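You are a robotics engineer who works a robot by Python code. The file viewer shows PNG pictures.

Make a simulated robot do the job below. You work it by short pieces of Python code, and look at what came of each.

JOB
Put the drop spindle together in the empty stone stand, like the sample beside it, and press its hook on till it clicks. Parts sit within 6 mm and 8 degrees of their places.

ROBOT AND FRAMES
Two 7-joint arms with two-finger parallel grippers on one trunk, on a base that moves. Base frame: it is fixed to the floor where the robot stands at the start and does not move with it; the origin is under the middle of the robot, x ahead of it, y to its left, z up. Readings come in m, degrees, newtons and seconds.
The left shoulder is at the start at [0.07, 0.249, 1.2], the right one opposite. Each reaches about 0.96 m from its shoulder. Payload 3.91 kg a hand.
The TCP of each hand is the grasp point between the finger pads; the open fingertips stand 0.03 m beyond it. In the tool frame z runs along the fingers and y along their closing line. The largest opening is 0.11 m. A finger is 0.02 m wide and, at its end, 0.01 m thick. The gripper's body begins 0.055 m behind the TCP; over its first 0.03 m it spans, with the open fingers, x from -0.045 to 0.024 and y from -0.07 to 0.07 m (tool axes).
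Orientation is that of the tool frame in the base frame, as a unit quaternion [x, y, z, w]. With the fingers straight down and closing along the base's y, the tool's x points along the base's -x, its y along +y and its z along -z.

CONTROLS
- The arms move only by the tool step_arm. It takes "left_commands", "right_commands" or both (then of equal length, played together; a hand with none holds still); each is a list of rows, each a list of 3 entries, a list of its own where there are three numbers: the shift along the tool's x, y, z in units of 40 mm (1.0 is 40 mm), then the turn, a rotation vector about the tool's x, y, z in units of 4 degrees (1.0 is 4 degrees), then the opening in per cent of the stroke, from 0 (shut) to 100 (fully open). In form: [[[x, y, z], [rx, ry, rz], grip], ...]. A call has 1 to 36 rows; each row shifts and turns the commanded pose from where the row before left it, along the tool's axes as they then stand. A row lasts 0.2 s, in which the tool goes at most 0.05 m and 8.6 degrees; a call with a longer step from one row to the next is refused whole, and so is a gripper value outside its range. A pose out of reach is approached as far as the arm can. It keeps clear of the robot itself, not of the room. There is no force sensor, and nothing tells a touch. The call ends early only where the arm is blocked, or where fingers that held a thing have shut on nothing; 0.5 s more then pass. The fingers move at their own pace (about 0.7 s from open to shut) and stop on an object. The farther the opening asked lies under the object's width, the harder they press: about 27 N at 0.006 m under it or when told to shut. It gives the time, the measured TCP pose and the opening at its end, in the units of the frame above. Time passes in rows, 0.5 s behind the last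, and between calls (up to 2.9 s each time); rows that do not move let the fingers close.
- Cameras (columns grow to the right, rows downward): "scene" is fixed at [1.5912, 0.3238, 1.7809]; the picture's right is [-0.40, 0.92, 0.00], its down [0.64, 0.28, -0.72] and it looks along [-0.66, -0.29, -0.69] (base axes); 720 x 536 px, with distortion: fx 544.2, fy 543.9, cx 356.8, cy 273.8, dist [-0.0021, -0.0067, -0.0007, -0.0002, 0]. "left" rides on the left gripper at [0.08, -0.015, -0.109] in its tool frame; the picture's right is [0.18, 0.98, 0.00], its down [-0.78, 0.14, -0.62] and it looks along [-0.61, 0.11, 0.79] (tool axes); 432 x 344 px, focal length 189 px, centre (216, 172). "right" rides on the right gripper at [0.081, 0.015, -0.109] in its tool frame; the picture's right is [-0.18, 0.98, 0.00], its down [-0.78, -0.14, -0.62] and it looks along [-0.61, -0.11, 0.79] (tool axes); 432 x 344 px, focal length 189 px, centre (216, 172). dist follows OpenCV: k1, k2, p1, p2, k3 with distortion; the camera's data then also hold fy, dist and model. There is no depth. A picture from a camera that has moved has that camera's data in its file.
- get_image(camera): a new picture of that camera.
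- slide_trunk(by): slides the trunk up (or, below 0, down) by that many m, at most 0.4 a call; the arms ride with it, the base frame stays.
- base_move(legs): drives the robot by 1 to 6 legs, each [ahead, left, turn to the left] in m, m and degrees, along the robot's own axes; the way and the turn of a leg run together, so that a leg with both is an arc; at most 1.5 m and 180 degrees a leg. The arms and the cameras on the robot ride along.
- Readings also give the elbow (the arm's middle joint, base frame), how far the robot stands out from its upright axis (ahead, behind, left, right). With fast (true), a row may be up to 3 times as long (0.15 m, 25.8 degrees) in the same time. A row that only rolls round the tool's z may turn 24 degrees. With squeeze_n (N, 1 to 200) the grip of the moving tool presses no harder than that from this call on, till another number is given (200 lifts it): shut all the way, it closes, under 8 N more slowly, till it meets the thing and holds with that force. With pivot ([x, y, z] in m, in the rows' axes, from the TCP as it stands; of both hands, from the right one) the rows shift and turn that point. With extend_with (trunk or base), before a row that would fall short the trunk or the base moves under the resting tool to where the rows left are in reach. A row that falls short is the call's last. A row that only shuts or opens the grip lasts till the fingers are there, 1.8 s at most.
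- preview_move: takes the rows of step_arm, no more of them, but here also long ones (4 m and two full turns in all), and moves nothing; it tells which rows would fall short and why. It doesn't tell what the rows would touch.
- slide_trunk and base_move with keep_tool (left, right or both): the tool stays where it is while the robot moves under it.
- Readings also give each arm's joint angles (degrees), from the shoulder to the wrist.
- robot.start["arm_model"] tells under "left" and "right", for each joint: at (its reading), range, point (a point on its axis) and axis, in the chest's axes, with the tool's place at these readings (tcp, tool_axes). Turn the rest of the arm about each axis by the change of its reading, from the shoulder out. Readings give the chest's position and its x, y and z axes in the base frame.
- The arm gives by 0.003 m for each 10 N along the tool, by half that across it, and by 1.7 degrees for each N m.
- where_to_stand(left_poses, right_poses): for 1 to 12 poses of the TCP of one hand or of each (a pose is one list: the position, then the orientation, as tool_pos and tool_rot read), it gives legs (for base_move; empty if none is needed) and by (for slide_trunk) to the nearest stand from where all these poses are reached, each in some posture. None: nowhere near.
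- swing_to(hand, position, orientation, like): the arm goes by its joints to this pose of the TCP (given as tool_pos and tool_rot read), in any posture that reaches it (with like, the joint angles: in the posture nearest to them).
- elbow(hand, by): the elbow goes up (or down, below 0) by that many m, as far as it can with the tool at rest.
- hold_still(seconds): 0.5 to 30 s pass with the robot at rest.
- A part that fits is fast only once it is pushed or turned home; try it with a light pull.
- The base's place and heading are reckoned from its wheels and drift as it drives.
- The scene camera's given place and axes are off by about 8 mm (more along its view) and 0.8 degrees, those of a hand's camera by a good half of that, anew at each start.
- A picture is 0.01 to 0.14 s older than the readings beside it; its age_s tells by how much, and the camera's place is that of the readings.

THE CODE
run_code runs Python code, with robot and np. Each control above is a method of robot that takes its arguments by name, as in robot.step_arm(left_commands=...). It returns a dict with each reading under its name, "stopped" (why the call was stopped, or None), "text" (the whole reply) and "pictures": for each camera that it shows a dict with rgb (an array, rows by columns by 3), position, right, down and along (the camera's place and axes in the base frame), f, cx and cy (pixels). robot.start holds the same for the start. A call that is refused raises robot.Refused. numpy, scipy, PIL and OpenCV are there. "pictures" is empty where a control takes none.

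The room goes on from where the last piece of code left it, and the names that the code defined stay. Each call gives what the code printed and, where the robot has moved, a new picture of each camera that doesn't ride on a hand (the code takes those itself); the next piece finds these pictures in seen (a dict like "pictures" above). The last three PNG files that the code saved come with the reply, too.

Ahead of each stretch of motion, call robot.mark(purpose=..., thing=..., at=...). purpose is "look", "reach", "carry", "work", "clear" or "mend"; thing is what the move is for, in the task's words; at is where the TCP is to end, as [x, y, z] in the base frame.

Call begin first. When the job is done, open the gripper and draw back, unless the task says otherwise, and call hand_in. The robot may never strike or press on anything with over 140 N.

Request:
begin()

```text
The code runs in /workdir/runs/start0.
t: 0.0
left_tool_pos: [0.5771, 0.0236, 1.2255]
left_tool_rot: [0.0, 1.0, 0.002, 0.0]
left_gripper_width: 0.11
left_joint angles: [97.4, 16.3, -67.0, 86.2, 95.9, -115.2, 72.8]
left_elbow: [0.4561, 0.3426, 1.2579]
right_tool_pos: [0.4207, -0.4722, 1.2093]
right_tool_rot: [0.002, 1.0, 0.001, 0.0]
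right_gripper_width: 0.11
right_joint angles: [3.0, 113.8, 12.9, 113.6, 118.0, -94.0, 26.8]
right_elbow: [0.0798, -0.6172, 1.3646]
trunk travel left (down, up): [-0.635, 0.305]
robot x, y, heading: [-0.001, -0.0027, -0.3]
stands out: [0.627, 0.29, 0.42, 0.704]
chest position: [0.0031, -0.0062, 1.1999]
chest axes: [[1.0, -0.0019, -0.0031], [0.002, 1.0, 0.004], [0.0031, -0.004, 1.0]]
at 0 s; pictures: scene
```

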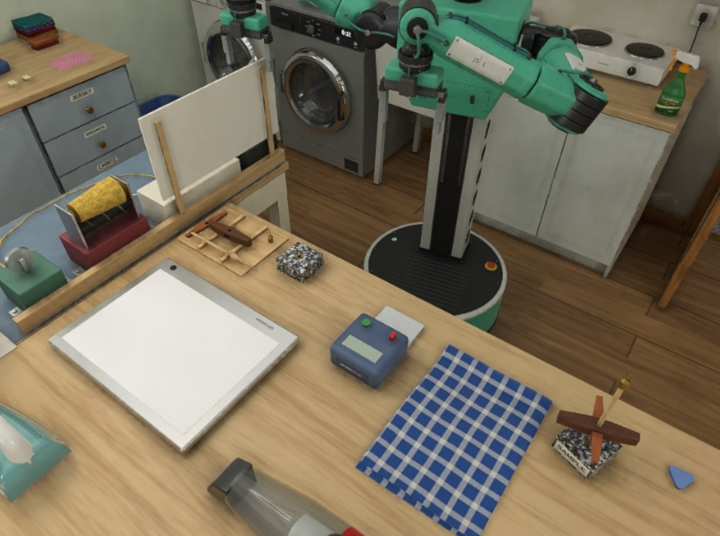

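```python
from PIL import Image
import cv2
print(robot.start.keys())
print(robot.start['arm_model'])
P={}
for c in ['scene','left','right']:
    r=robot.get_image(camera=c)
    P[c]=r['pictures'][c]
    print(c,{k:v for k,v in P[c].items() if k!='rgb'})
im=Image.fromarray(P['scene']['rgb'])
a=im.crop((160,180,340,310)).resize((1080,780),Image.LANCZOS); a.save('a.png')
b=im.crop((530,360,670,490)).resize((840,780),Image.LANCZOS); b.save('b.png')
Image.fromarray(np.hstack([P['left']['rgb'],P['right']['rgb']])).resize((1728,688),Image.LANCZOS).save('c.png')
```

```text
dict_keys(['stopped', 'text', 't', 'left_tool_pos', 'left_tool_rot', 'left_gripper_width', 'left_joint angles', 'left_elbow', 'right_tool_pos', 'right_tool_rot', 'right_gripper_width', 'right_joint angles', 'right_elbow', 'trunk travel left (down, up)', 'robot x, y, heading', 'stands out', 'chest position', 'chest axes', 'pictures', 'arm_model'])
{'left': {'at': [97.37, 16.25, -67.02, 86.21, 95.89, -115.23, 72.76], 'range': [[-66.0, 170.0], [-23.0, 147.0], [-147.0, 147.0], [2.0, 144.0], [-164.0, 164.0], [-115.0, 115.0], [-172.0, 172.0]], 'point': [[0.0663, 0.1791, -0.0002], [0.0663, 0.2547, -0.0005], [0.1805, 0.2883, 0.0145], [0.4511, 0.3492, 0.058], [0.5013, 0.2539, 0.1111], [0.5684, 0.0371, 0.2197], [0.5687, 0.0369, 0.1647]], 'axis': [[0.0, -1.0, 0.004], [-0.1313, 0.0039, 0.9913], [-0.9517, -0.2804, -0.125], [0.2292, -0.3784, -0.8968], [-0.2666, 0.8617, -0.4317], [-0.9547, -0.2975, -0.004], [-0.0056, 0.0045, 1.0]], 'slides': [False, False, False, False, False, False, False], 'tcp': [0.5695, 0.0363, 0.0297], 'tool_axes': [[-1.0, -0.0011, -0.0056], [-0.0011, 1.0, -0.0045], [0.0056, -0.0045, -1.0]]}, 'right': {'at': [2.99, 113.76, 12.85, 113.64, 117.95, -93.97, 26.83], 'range': [[-66.0, 170.0], [-23.0, 147.0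], [-147.0, 147.0], [2.0, 144.0], [-164.0, 164.0], [-115.0, 115.0], [-172.0, 172.0]], 'point': [[0.0663, -0.1697, 0.0012], [0.0663, -0.2453, 0.0015], [0.0636, -0.3549, 0.0502], [0.0766, -0.6089, 0.1691], [0.1894, -0.5718, 0.1871], [0.4134, -0.4587, 0.2053], [0.4137, -0.459, 0.1503]], 'axis': [[0.0, -1.0, 0.004], [-0.9985, -0.0002, -0.0552], [-0.0223, -0.9136, 0.406], [-0.2714, 0.3964, 0.8771], [0.8904, 0.4494, 0.0724], [0.45, -0.893, 0.0084], [0.0066, -0.0061, -1.0]], 'slides': [False, False, False, False, False, False, False], 'tcp': [0.4146, -0.4598, 0.0153], 'tool_axes': [[-1.0, 0.0015, -0.0066], [0.0015, 1.0, -0.006], [0.0066, -0.0061, -1.0]]}}
scene {'position': array([1.5912, 0.3238, 1.7809]), 'right': array([-0.3979,  0.9174,  0.    ]), 'down': array([ 0.6356,  0.2757, -0.7211]), 'along': array([-0.6615, -0.2869, -0.6929]), 'f': 544.2, 'cx': 356.8, 'cy': 273.8, 'fy': 543.9, 'dist': array([-0.0021, -0.0067, -0.0007, -0.0002,  0.    ]), 'model': 'radial', 'age_s': 0.058}
left {'position': array([0.4957, 0.0093, 1.3352]), 'right': array([-0.1779,  0.984 ,  0.0026]), 'down': array([0.7753, 0.1385, 0.6162]), 'along': array([ 0.606 ,  0.1117, -0.7876]), 'f': 188.9, 'cx': 216.0, 'cy': 172.0, 'age_s': 0.034}
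right {'position': array([ 0.3404, -0.4565,  1.3172]), 'right': array([0.1821, 0.9833, 0.002 ]), 'down': array([ 0.7741, -0.1446,  0.6163]), 'along': array([ 0.6064, -0.1106, -0.7875]), 'f': 188.9, 'cx': 216.0, 'cy': 172.0, 'age_s': 0.032}
at 0 s; pictures: a.png, b.png, c.png
```

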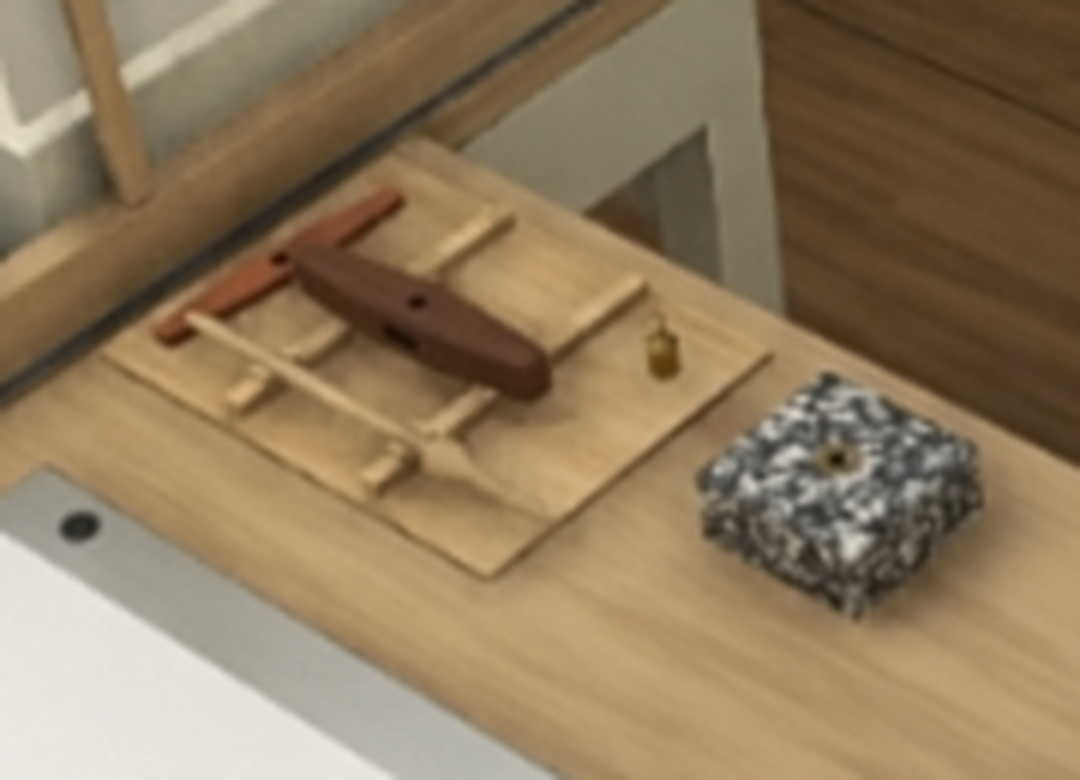

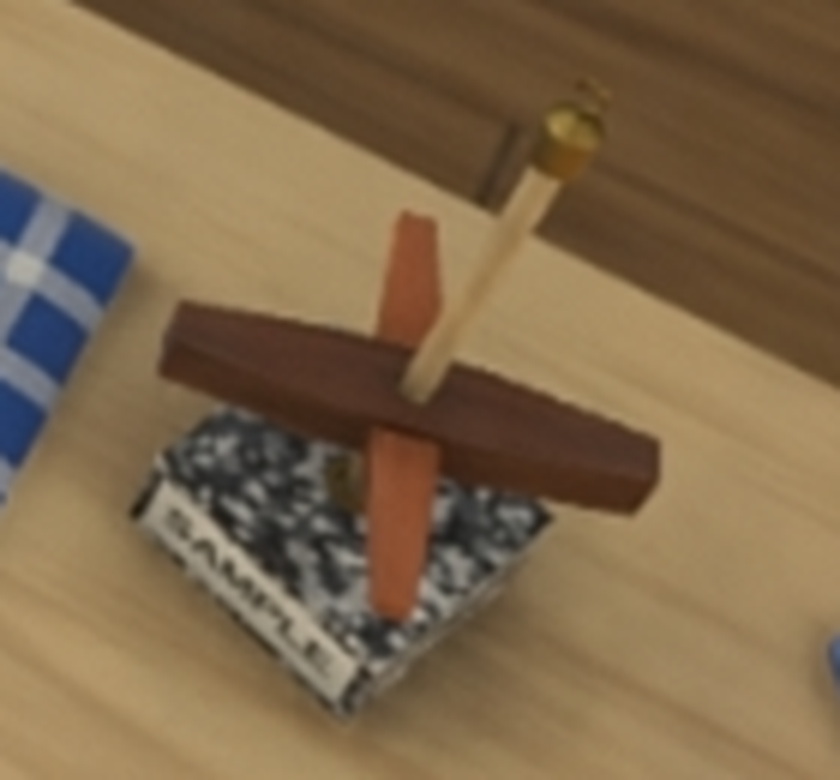

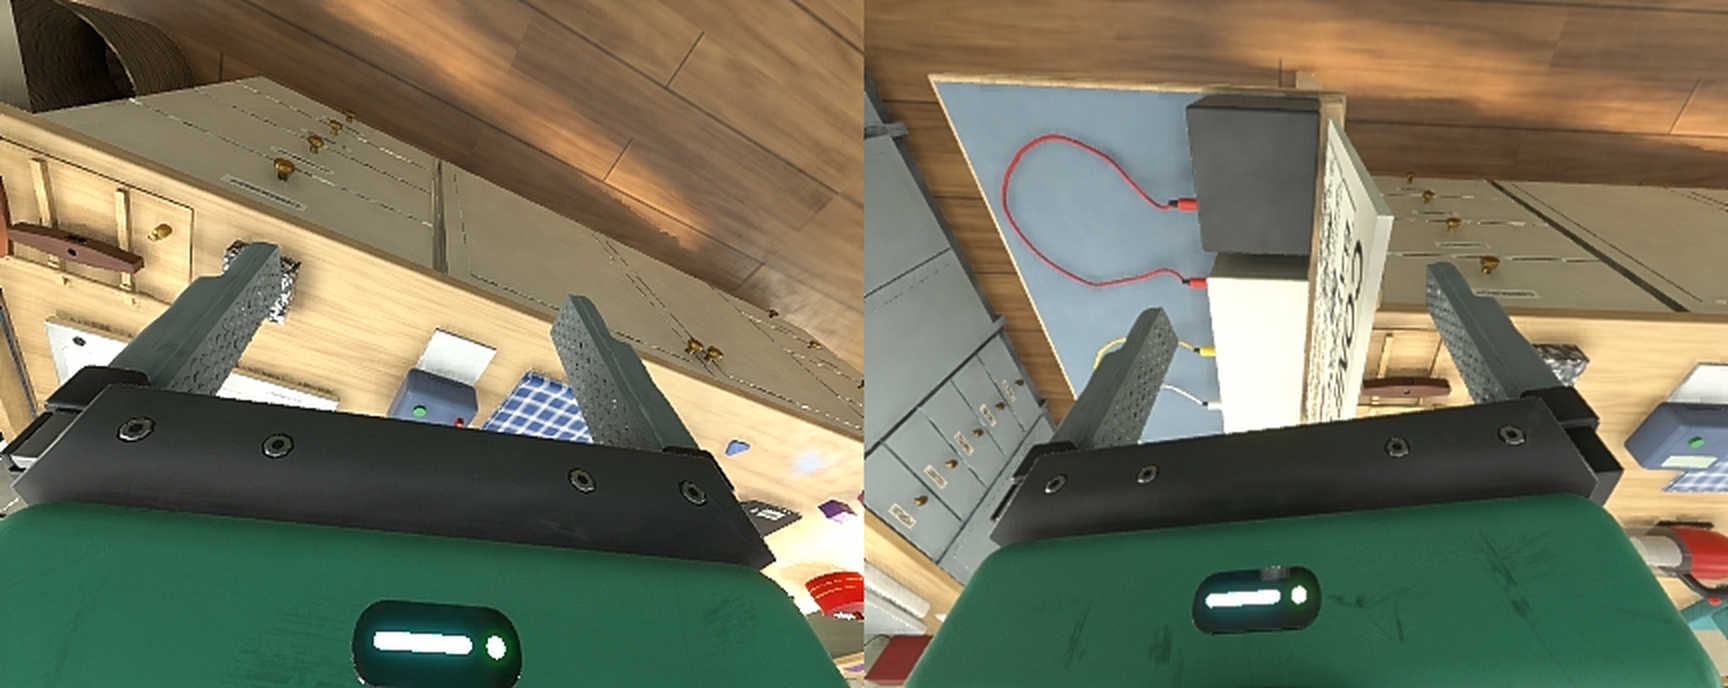

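```python
from scipy.spatial.transform import Rotation as R
from PIL import ImageDraw
def ray(c,u,v):
    fy=c.get('fy',c['f'])
    if 'dist' in c and c['dist'] is not None:
        K=np.array([[c['f'],0,c['cx']],[0,fy,c['cy']],[0,0,1]])
        p=cv2.undistortPoints(np.array([[[u,v]]],float),K,np.array(c['dist'],float))[0,0]
    else: p=[(u-c['cx'])/c['f'],(v-c['cy'])/fy]
    d=np.array(c['along'])+p[0]*np.array(c['right'])+p[1]*np.array(c['down'])
    return np.array(c['position']),d/np.linalg.norm(d)
def onz(c,u,v,z):
    o,d=ray(c,u,v); return o+d*(z-o[2])/d[2]
def proj(c,p):
    q=np.array(p)-c['position']; z=q@c['along']; x=q@c['right']/z; y=q@c['down']/z
    if 'dist' in c:
        k1,k2,p1,p2,k3=c['dist']; r2=x*x+y*y; s=1+k1*r2+k2*r2*r2
        x,y=x*s+2*p1*x*y+p2*(r2+2*x*x), y*s+p1*(r2+2*y*y)+2*p2*x*y
    return np.array([c['cx']+c['f']*x,c['cy']+c.get('fy',c['f'])*y]).T
def tri(obs):
    A=np.zeros((3,3));b=np.zeros(3); rs=[]
    for c,u,v in obs:
        o,d=ray(c,u,v); M=np.eye(3)-np.outer(d,d); A+=M;b+=M@o; rs.append((o,M))
    p=np.linalg.solve(A,b)
    return p,[round(float(np.linalg.norm(M@(p-o)))*1000,1) for o,M in rs]
def zoom(c,box,s,name=None,step=10,pts=None,gain=1.0):
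    x0,y0,x1,y1=box
    rgb=c['rgb'] if isinstance(c,dict) else c
    if gain!=1: rgb=(255*(rgb/255.)**(1/gain)).astype(np.uint8)
    im=Image.fromarray(rgb).crop(box).resize(((x1-x0)*s,(y1-y0)*s),Image.BICUBIC)
    d=ImageDraw.Draw(im)
    for x in range((x0+step-1)//step*step,x1,step):
        X=(x-x0+.5)*s; d.line([X,0,X,8],fill=(0,255,255)); d.text((X+2,8),str(x),fill=(0,255,255))
        for y in range((y0+step-1)//step*step,y1,step):
            Y=(y-y0+.5)*s; d.ellipse([X-1,Y-1,X+1,Y+1],fill=(0,255,255))
    for y in range((y0+step-1)//step*step,y1,step):
        Y=(y-y0+.5)*s; d.line([0,Y,8,Y],fill=(0,255,255)); d.text((10,Y-5),str(y),fill=(0,255,255))
    if pts is not None:
        for p in pts:
            X=(p[0]-x0+.5)*s;Y=(p[1]-y0+.5)*s; d.ellipse([X-2,Y-2,X+2,Y+2],fill=(255,0,255))
    if name: im.save(name)
    return im
def avg(cam,n=6):
    cs=[robot.get_image(camera=cam)['pictures'][cam] for i in range(n)]
    c=dict(cs[-1]); c['rgb']=np.round(np.mean([x['rgb'] for x in cs],0)).astype(np.uint8); return c
S0=avg('scene',8);L0=avg('left');R0=avg('right')
print(np.abs(S0['rgb'].astype(int)-P['scene']['rgb']).mean())
zoom(S0,(170,195,335,290),8,'a.png')
zoom(L0,(0,55,110,170),9,'b.png')
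zoom(R0,(240,150,380,230),8,'c.png')
```

```text
0.6067725608070758
at 0 s; pictures: a.png, b.png, c.png
```

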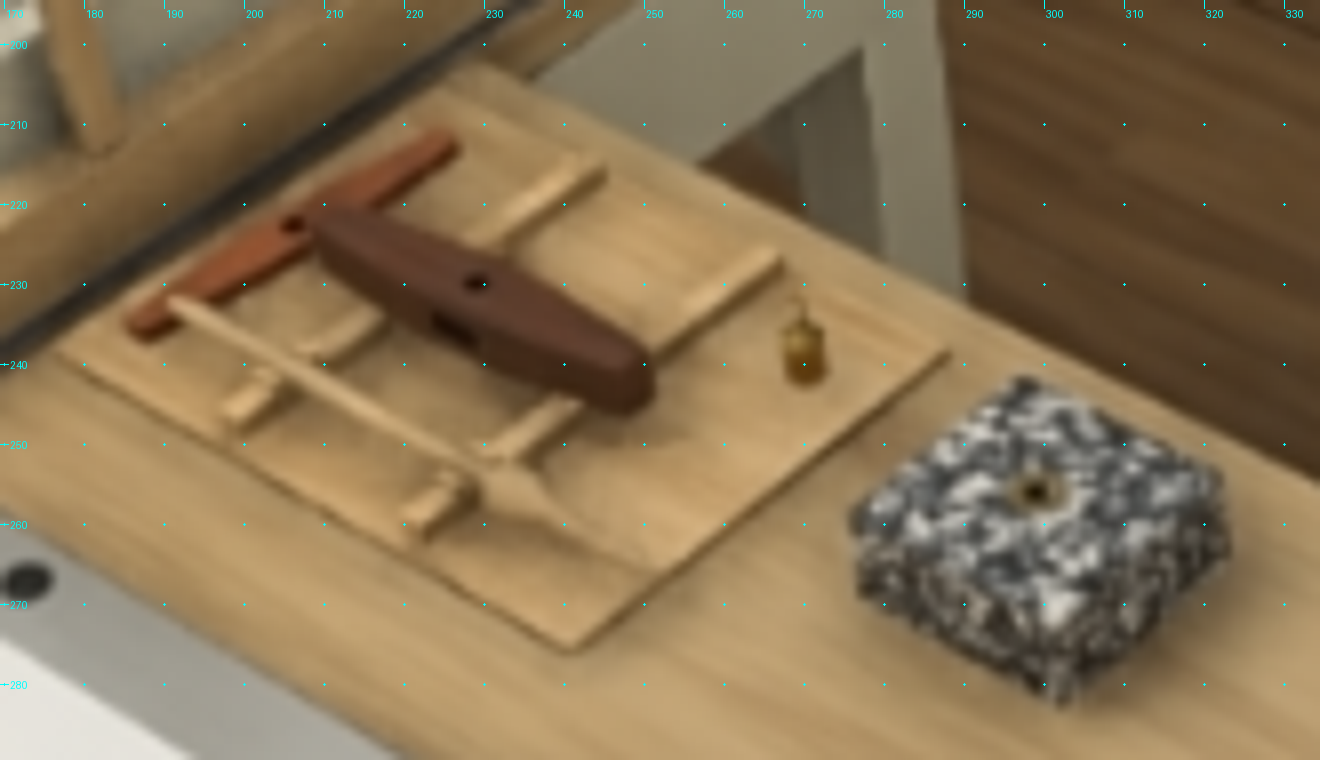

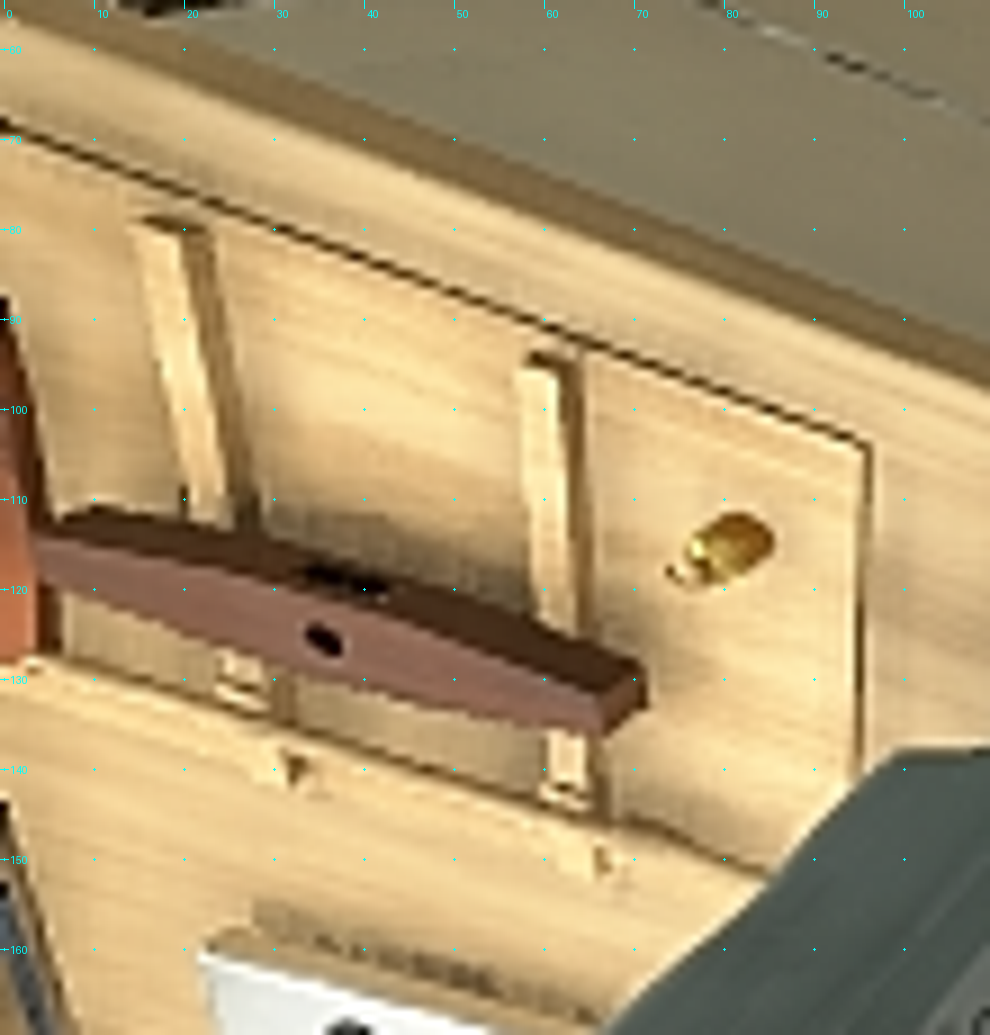

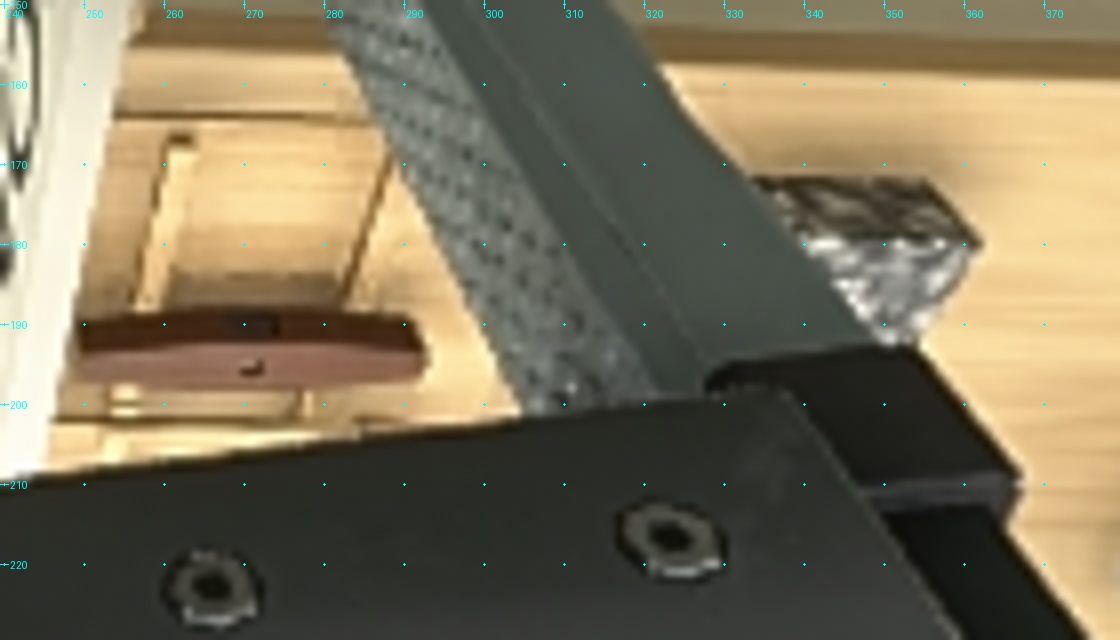

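```python
np.set_printoptions(precision=4,suppress=True)
print('hole',tri([(S0,229,229.7),(L0,35.5,125.6),(R0,271,195.4)]))
print('hole LR',tri([(L0,35.5,125.6),(R0,271,195.4)]))
print('tray corner',tri([(S0,288,238),(L0,96,104.5)]))
print('cap',tri([(S0,270,238.5),(L0,80.5,115)]))
print('rail end1',tri([(S0,243,214.3),(L0,17,80),(R0,262,168)]))
print('rail end2',tri([(S0,265,226),(L0,59,95.5)]))
zoom(S0,(540,365,660,485),9,'a.png')
zoom(L0,(100,105,290,220),6,'b.png')
zoom(S0,(0,40,340,350),3,'c.png',step=20)
```

```text
hole (array([ 0.7562, -0.3738,  0.925 ]), [8.5, 6.1, 4.3])
hole LR (array([ 0.7539, -0.3691,  0.9248]), [2.6, 2.6])
tray corner (array([ 0.693 , -0.2482,  0.8896]), [7.9, 7.9])
cap (array([ 0.7216, -0.2838,  0.8983]), [7.0, 7.0])
rail end1 (array([ 0.6663, -0.3925,  0.9033]), [9.2, 7.6, 4.4])
rail end2 (array([ 0.6829, -0.321 ,  0.8972]), [7.3, 7.3])
at 0 s; pictures: a.png, b.png, c.png
```

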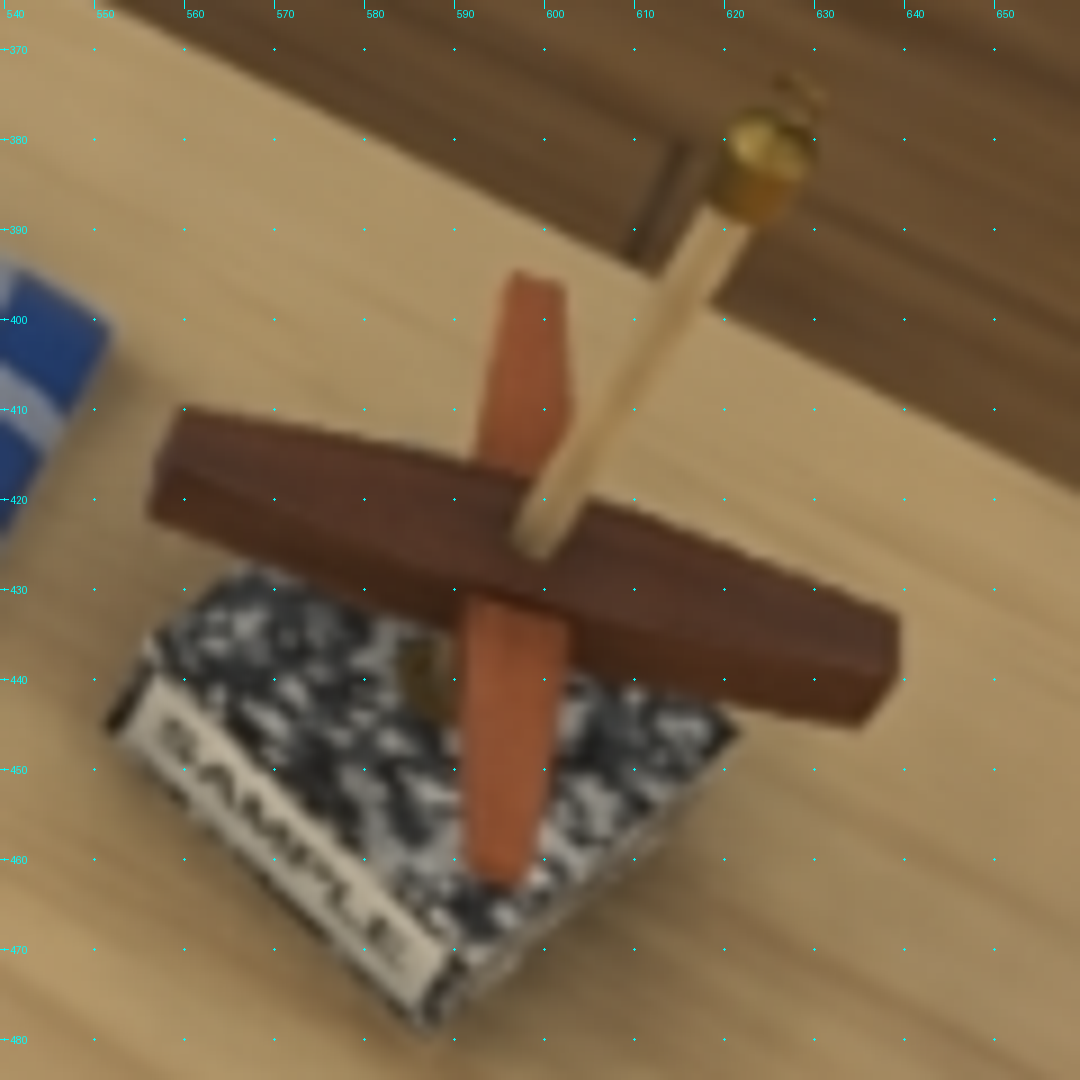

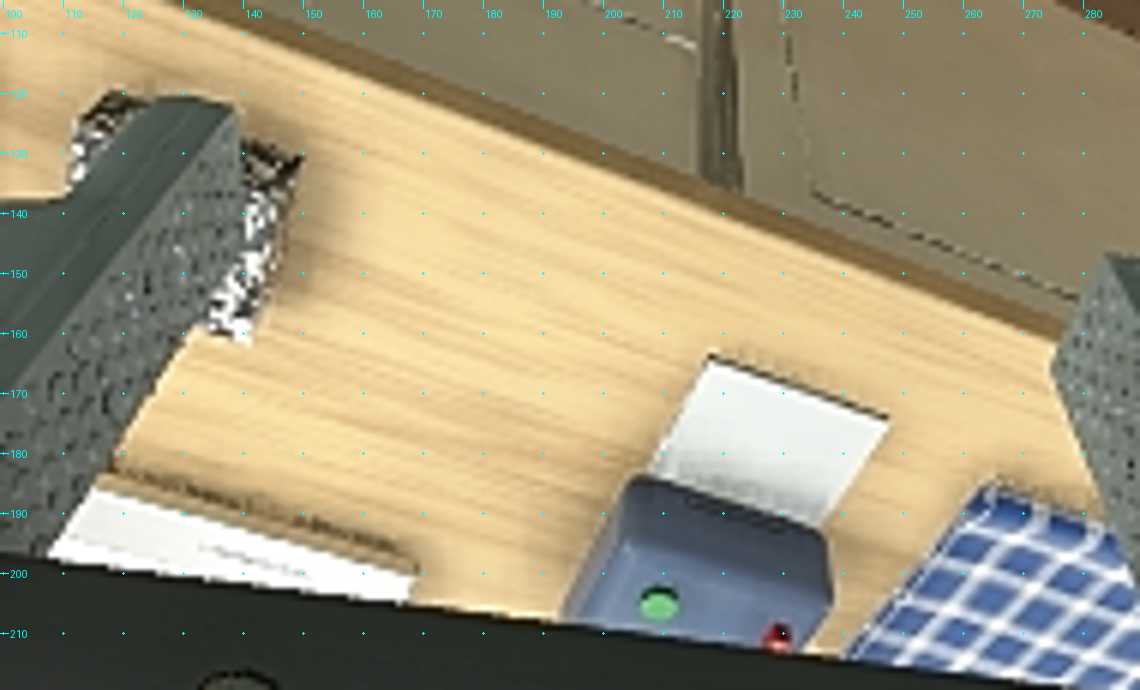

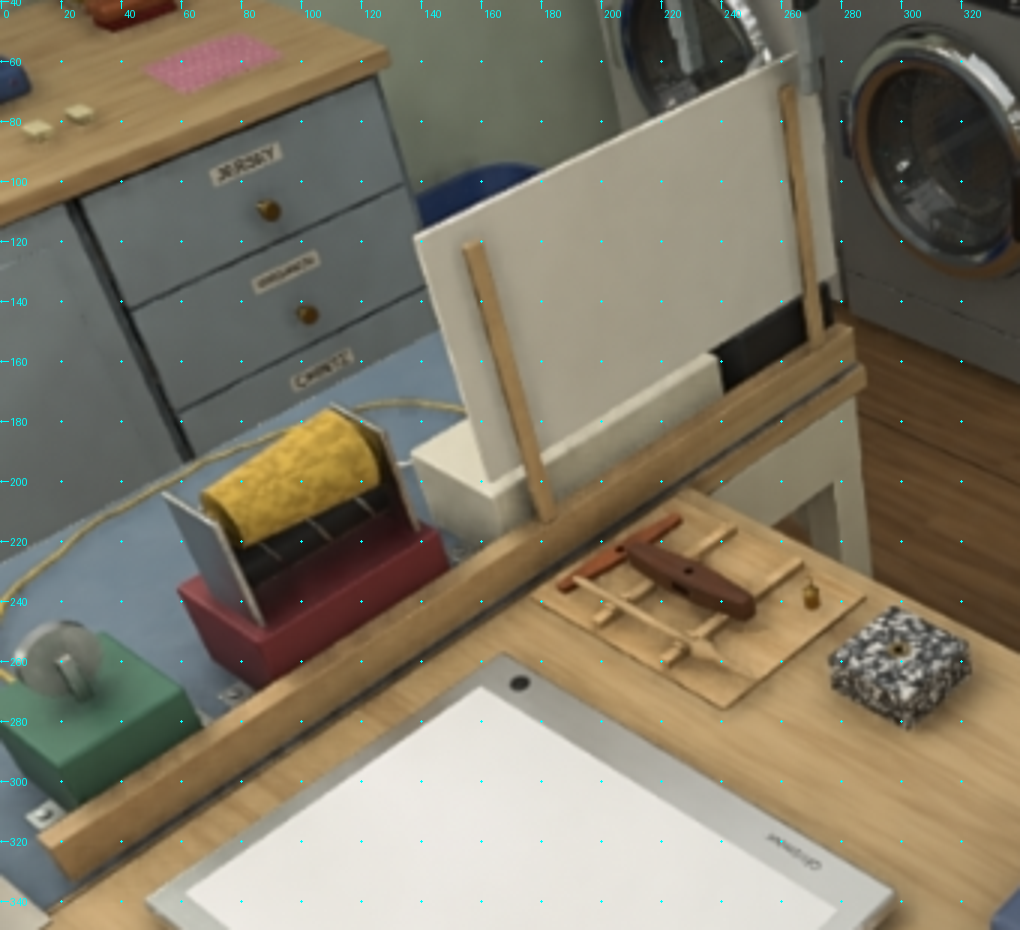

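```python
print('card corner',tri([(S0,386.5,305),(L0,218,163.7)]))
print('card corner',tri([(S0,424.5,326),(L0,247.5,174)]))
print('green',tri([(S0,366,322.5),(L0,209.3,205.5),(R0,(1697-864)/2-.25,441/2)]))
print('sign top near',tri([(S0,265,57.5),(R0,(1392-864)/2,217/2)]))
print('rail near top',tri([(S0,284,150),(R0,(1345-864)/2,95/2)]))
zt=0.888
for n,(u,v,z) in dict(trayA=(288,238,zt),trayB=(241,276,zt),trayC=(176,238,zt),trayD=(226,205,zt),
  thin1=(187,235,zt+.012),thinhole=(206,222.3,zt+.012),thin2=(226,211.5,zt+.012),
  thick1=(208.5,221,.925),thickh=(229,229.7,.925),thick2=(250,239.5,.925),
  shaftTop=(190.5,232,.912),bulge=(232,254.5,.912),shafttip=(250,264,.912),cap=(270,241,zt),
  stand=(299,256,.922),st1=(297.5,241.5,.922),st2=(322.5,254,.922),st3=(301.5,272.5,.922),st4=(276,259,.922),
  post1=(182,212,.93),post2=(272,154,.93),signfar=(138,118,1.17),signnear=(265,57.5,1.17),railend=(20,322,.93),
  padcorner=(167,257,zt+.008),padc2=(298,338,zt+.008),sample=(588,440,.922),
  s_th1=(557.5,412.5,.965),s_th2=(639,436,.965),s_h=(599,424,.965),s_t1=(599,395.3,.958),s_t2=(595,461.5,.958),
  box1=(366,312,.95),box2=(331,345,.95)).items():
    print(n,onz(S0,u,v,z))
```

```text
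card corner (array([0.8075, 0.0645, 0.8932]), [8.1, 8.1])
card corner (array([0.8298, 0.1598, 0.8915]), [7.3, 7.3])
green (array([0.9206, 0.0611, 0.9528]), [7.4, 5.7, 1.9])
sign top near (array([ 0.3899, -0.4449,  1.207 ]), [11.0, 11.0])
rail near top (array([ 0.3825, -0.4263,  0.9347]), [6.9, 6.9])
trayA [ 0.6878 -0.2586  0.888 ]
trayB [ 0.8543 -0.2934  0.888 ]
trayC [ 0.8012 -0.5198  0.888 ]
trayD [ 0.6323 -0.4808  0.888 ]
thin1 [ 0.7911 -0.4902  0.9   ]
thinhole [ 0.729 -0.476  0.9  ]
thin2 [ 0.6695 -0.454   0.9   ]
thick1 [ 0.7466 -0.4506  0.925 ]
thickh [ 0.7554 -0.384   0.925 ]
thick2 [ 0.767  -0.3164  0.925 ]
shaftTop [ 0.7888 -0.4782  0.912 ]
bulge [ 0.8194 -0.3364  0.912 ]
shafttip [ 0.831  -0.2792  0.912 ]
cap [ 0.7163 -0.2947  0.888 ]
stand [ 0.7699 -0.181   0.922 ]
st1 [ 0.7246 -0.2089  0.922 ]
st2 [ 0.7414 -0.1333  0.922 ]
st3 [ 0.8175 -0.1494  0.922 ]
st4 [ 0.8007 -0.2255  0.922 ]
post1 [ 0.7475 -0.5297  0.93  ]
post2 [ 0.4132 -0.4576  0.93  ]
signfar [ 0.7327 -0.5991  1.17  ]
signnear [ 0.3173 -0.5052  1.17  ]
railend [ 1.1886 -0.6102  0.93  ]
padcorner [ 0.8757 -0.4881  0.896 ]
padc2 [ 0.9731 -0.0782  0.896 ]
sample [0.9932 0.5005 0.922 ]
s_th1 [0.9902 0.4376 0.965 ]
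s_th2 [0.9822 0.5684 0.965 ]
s_h [0.9851 0.5052 0.965 ]
s_t1 [0.9203 0.5008 0.958 ]
s_t2 [1.0532 0.508  0.958 ]
box1 [0.8944 0.0422 0.95  ]
box2 [1.0008 0.0132 0.95  ]
at 0 s; pictures: none, as the robot has not moved
```

```python
st=robot.start
def toolpts(pos,quat,pts): return np.array(pos)+R.from_quat(quat).apply(pts)
tips=[[0,.06,.03],[0,-.06,.03],[-.045,.07,-.055],[-.045,-.07,-.055],[-.045,.07,-.085],[-.045,-.07,-.085]]
zoom(S0,(205,0,300,90),10,'a.png',pts=proj(S0,toolpts(st['right_tool_pos'],st['right_tool_rot'],tips)),gain=1.4)
zoom(S0,(360,0,480,150),7,'b.png',pts=proj(S0,toolpts(st['left_tool_pos'],st['left_tool_rot'],tips)),gain=1.4)
zoom(S0,(290,0,630,340),3,'c.png',step=20,gain=1.4)
r=robot.preview_move(left_commands=[[[-2,-2,2],[0,0,0],100]])
print(r)
```

```text
{'stopped': None, 'text': 'every row is in reach', 'every row is in reach': '', 'pictures': {}}
at 0 s; pictures: scene, a.png, b.png, c.png
```

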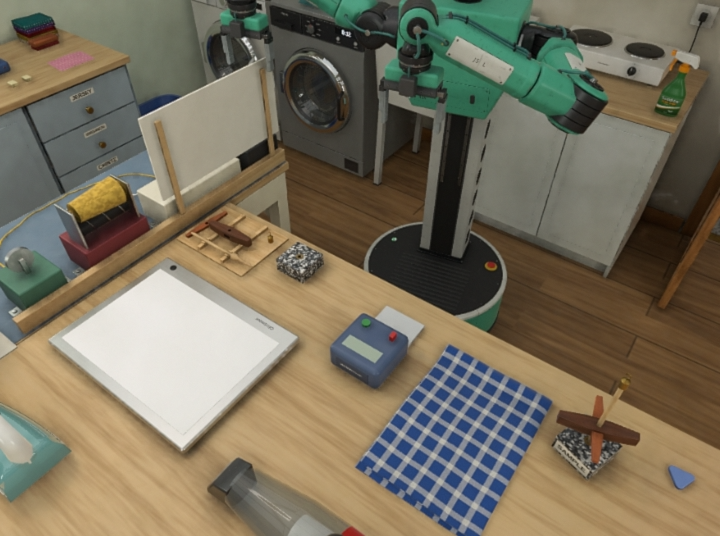

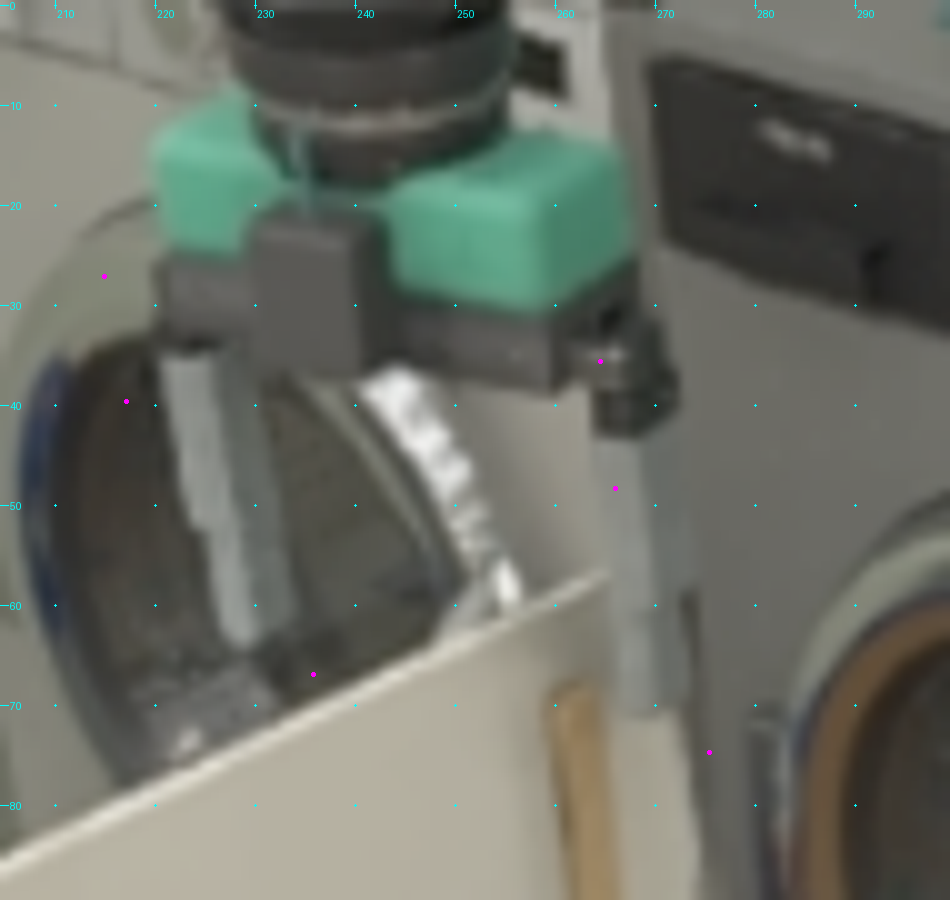

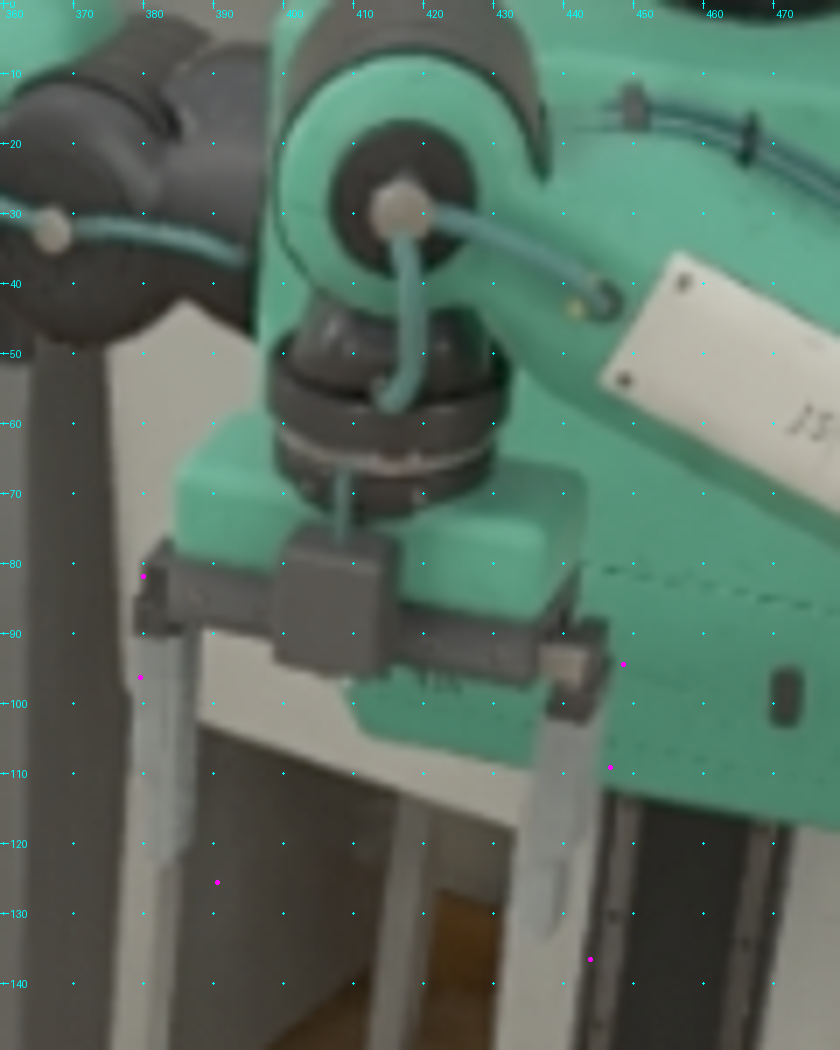

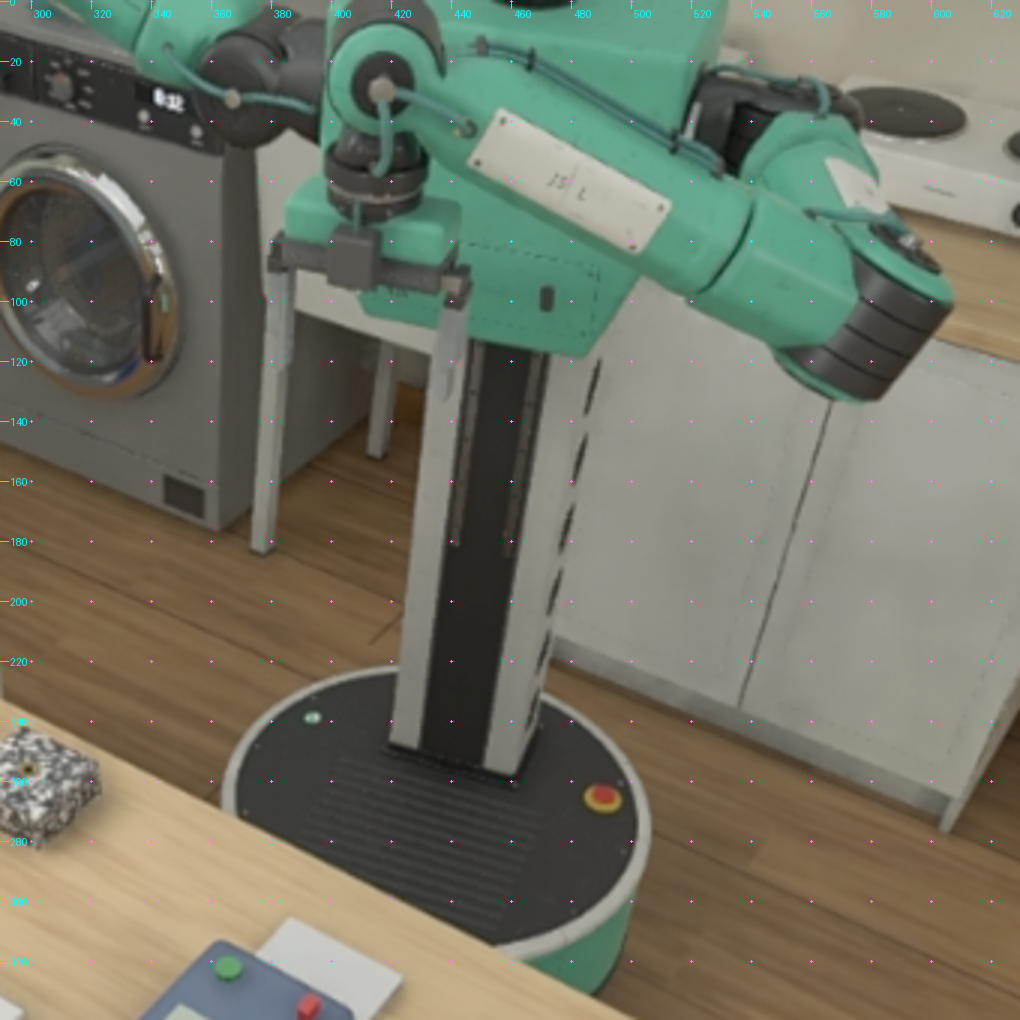

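```python
zoom(R0,(150,25,330,220),6,'a.png')
zoom(L0,(0,0,216,172),6,'b.png')
zoom(L0,(260,135,432,290),7,'c.png')
```

```text
at 0 s; pictures: a.png, b.png, c.png
```

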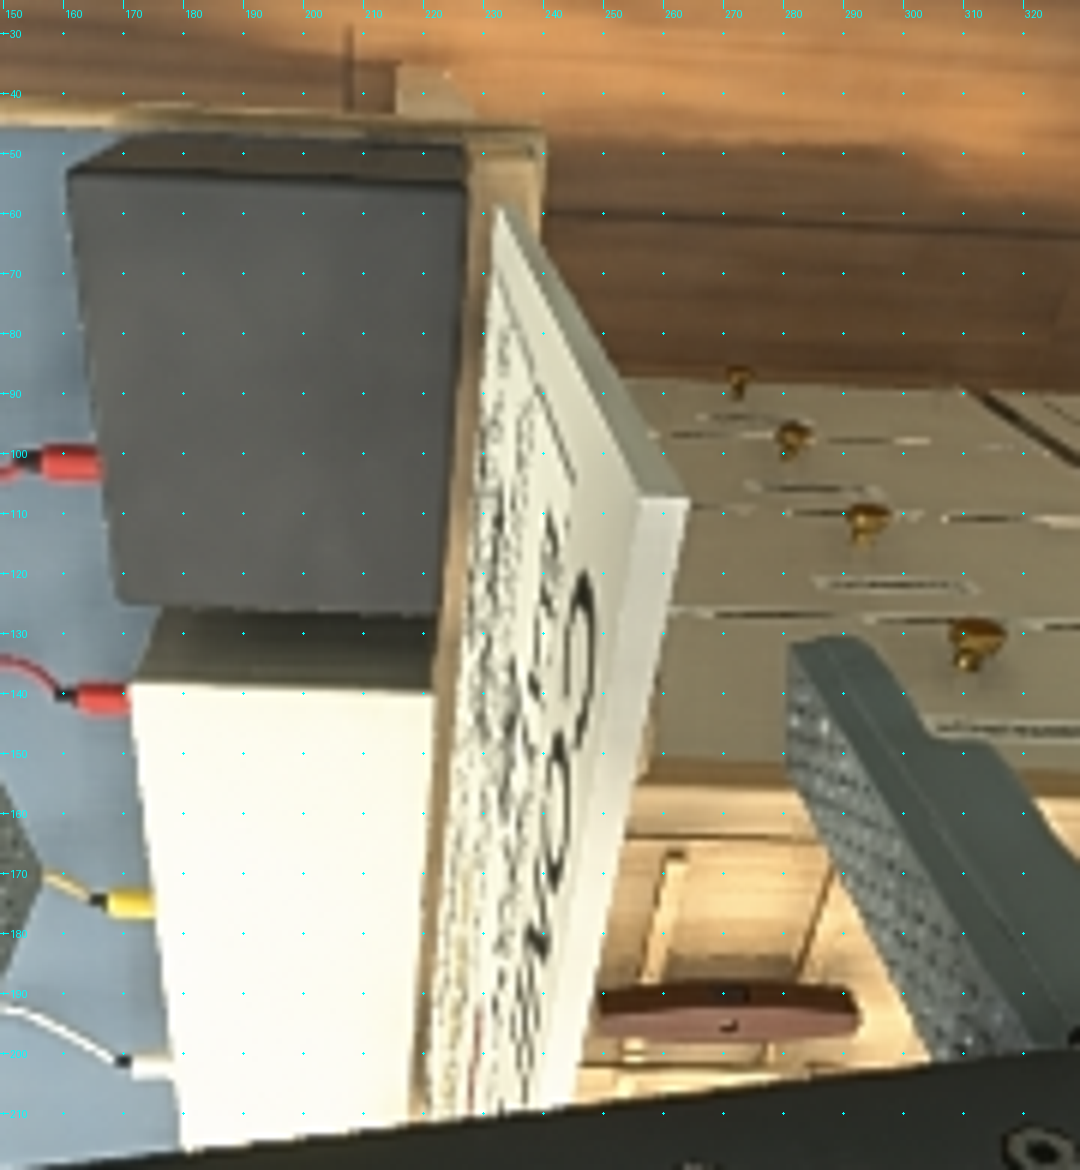

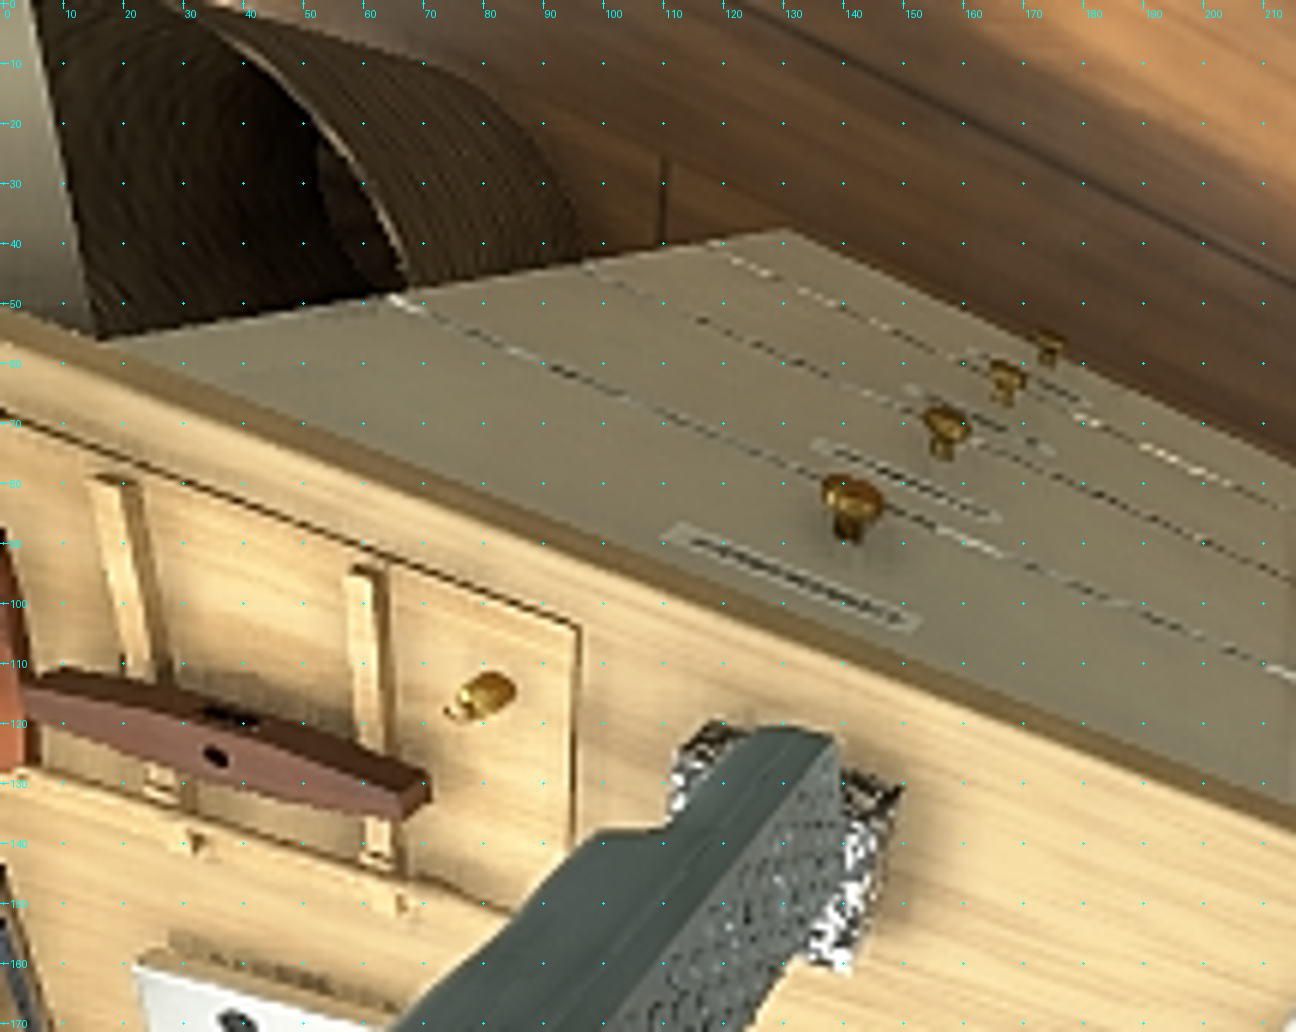

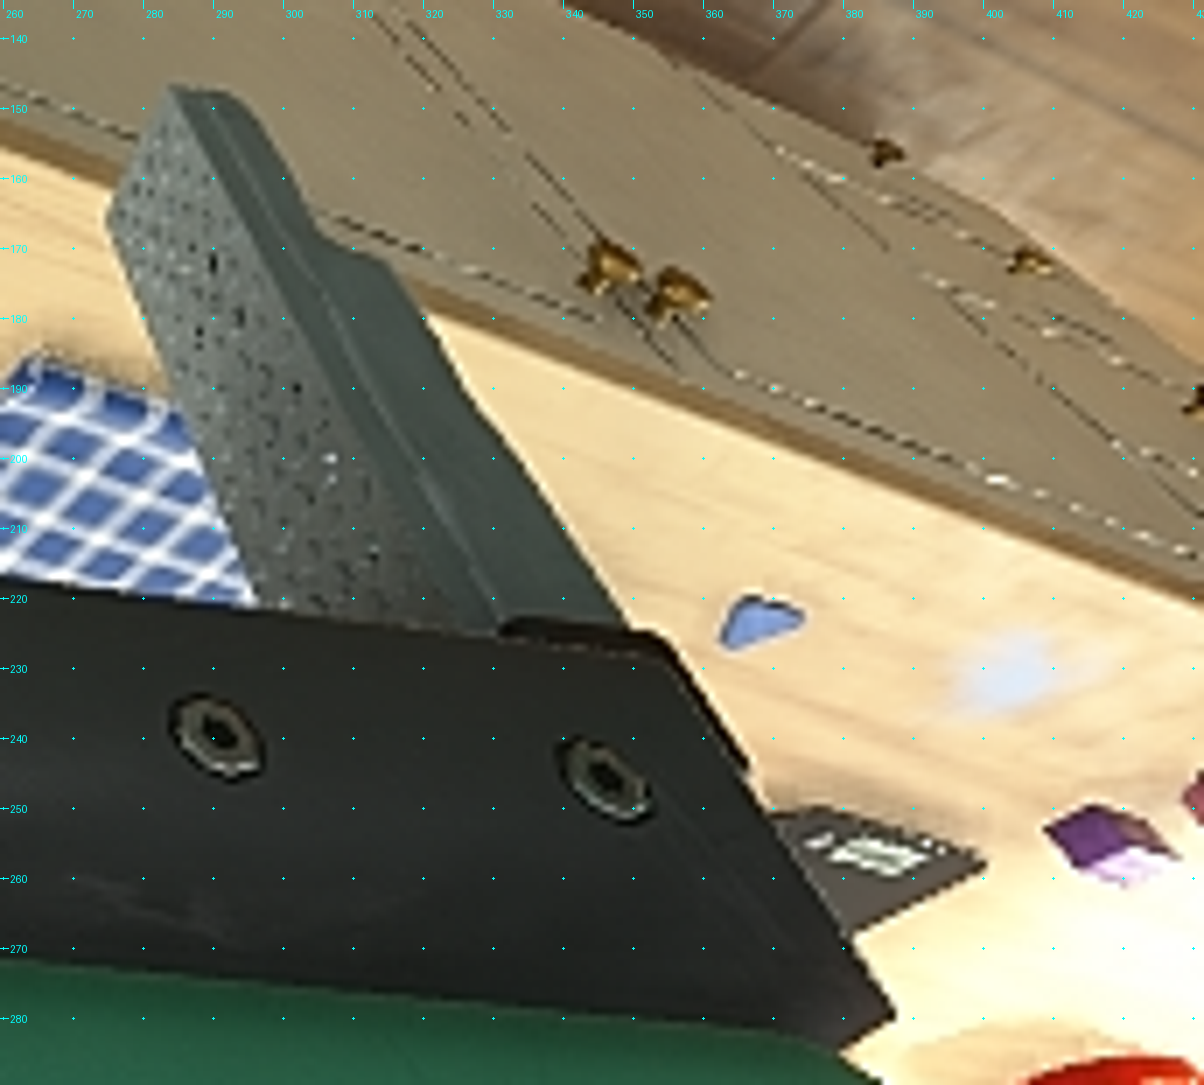

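```python
def mosaic(items,name,cols=4):
    ims=[zoom(c,(int(u)-h,int(v)-h,int(u)+h,int(v)+h),s,step=5,gain=g) for c,u,v,h,s,g in items]
    w=max(i.size[0] for i in ims); M=Image.new('RGB',((w+4)*min(cols,len(ims)),(w+4)*((len(ims)+cols-1)//cols)))
    for k,i in enumerate(ims): M.paste(i,((k%cols)*(w+4),(k//cols)*(w+4)))
    M.save(name)
mosaic([(L0,135,133,20,13,1.3),(L0,283,157,20,13,1.3),(R0,148,165,20,13,1.3),(R0,285,143,20,13,1.3)],'a.png',2)
sc={'left':[(68,214),(138,222),(290.5,239.5),(346,246)],'right':[(95,241.5),(141.5,236),(266,223),(323.5,217)]}
mosaic([(L0,u,v,12,13,1.6) for u,v in sc['left']]+[(R0,u,v,12,13,1.6) for u,v in sc['right']],'b.png')
mosaic([(S0,681,477,16,10,1),(S0,386,305,16,10,1),(S0,424,326,16,10,1),(S0,366,322,16,10,1),(S0,173,267,16,10,1),(S0,298,338,16,10,1),(S0,236,160,16,10,1),(S0,283,153,16,10,1),(R0,415,220,16,10,1),(R0,415,185,16,10,1),(L0,40,171,16,10,1),(S0,449,345,16,10,1)],'c.png')
```

```text
at 0 s; pictures: a.png, b.png, c.png
```

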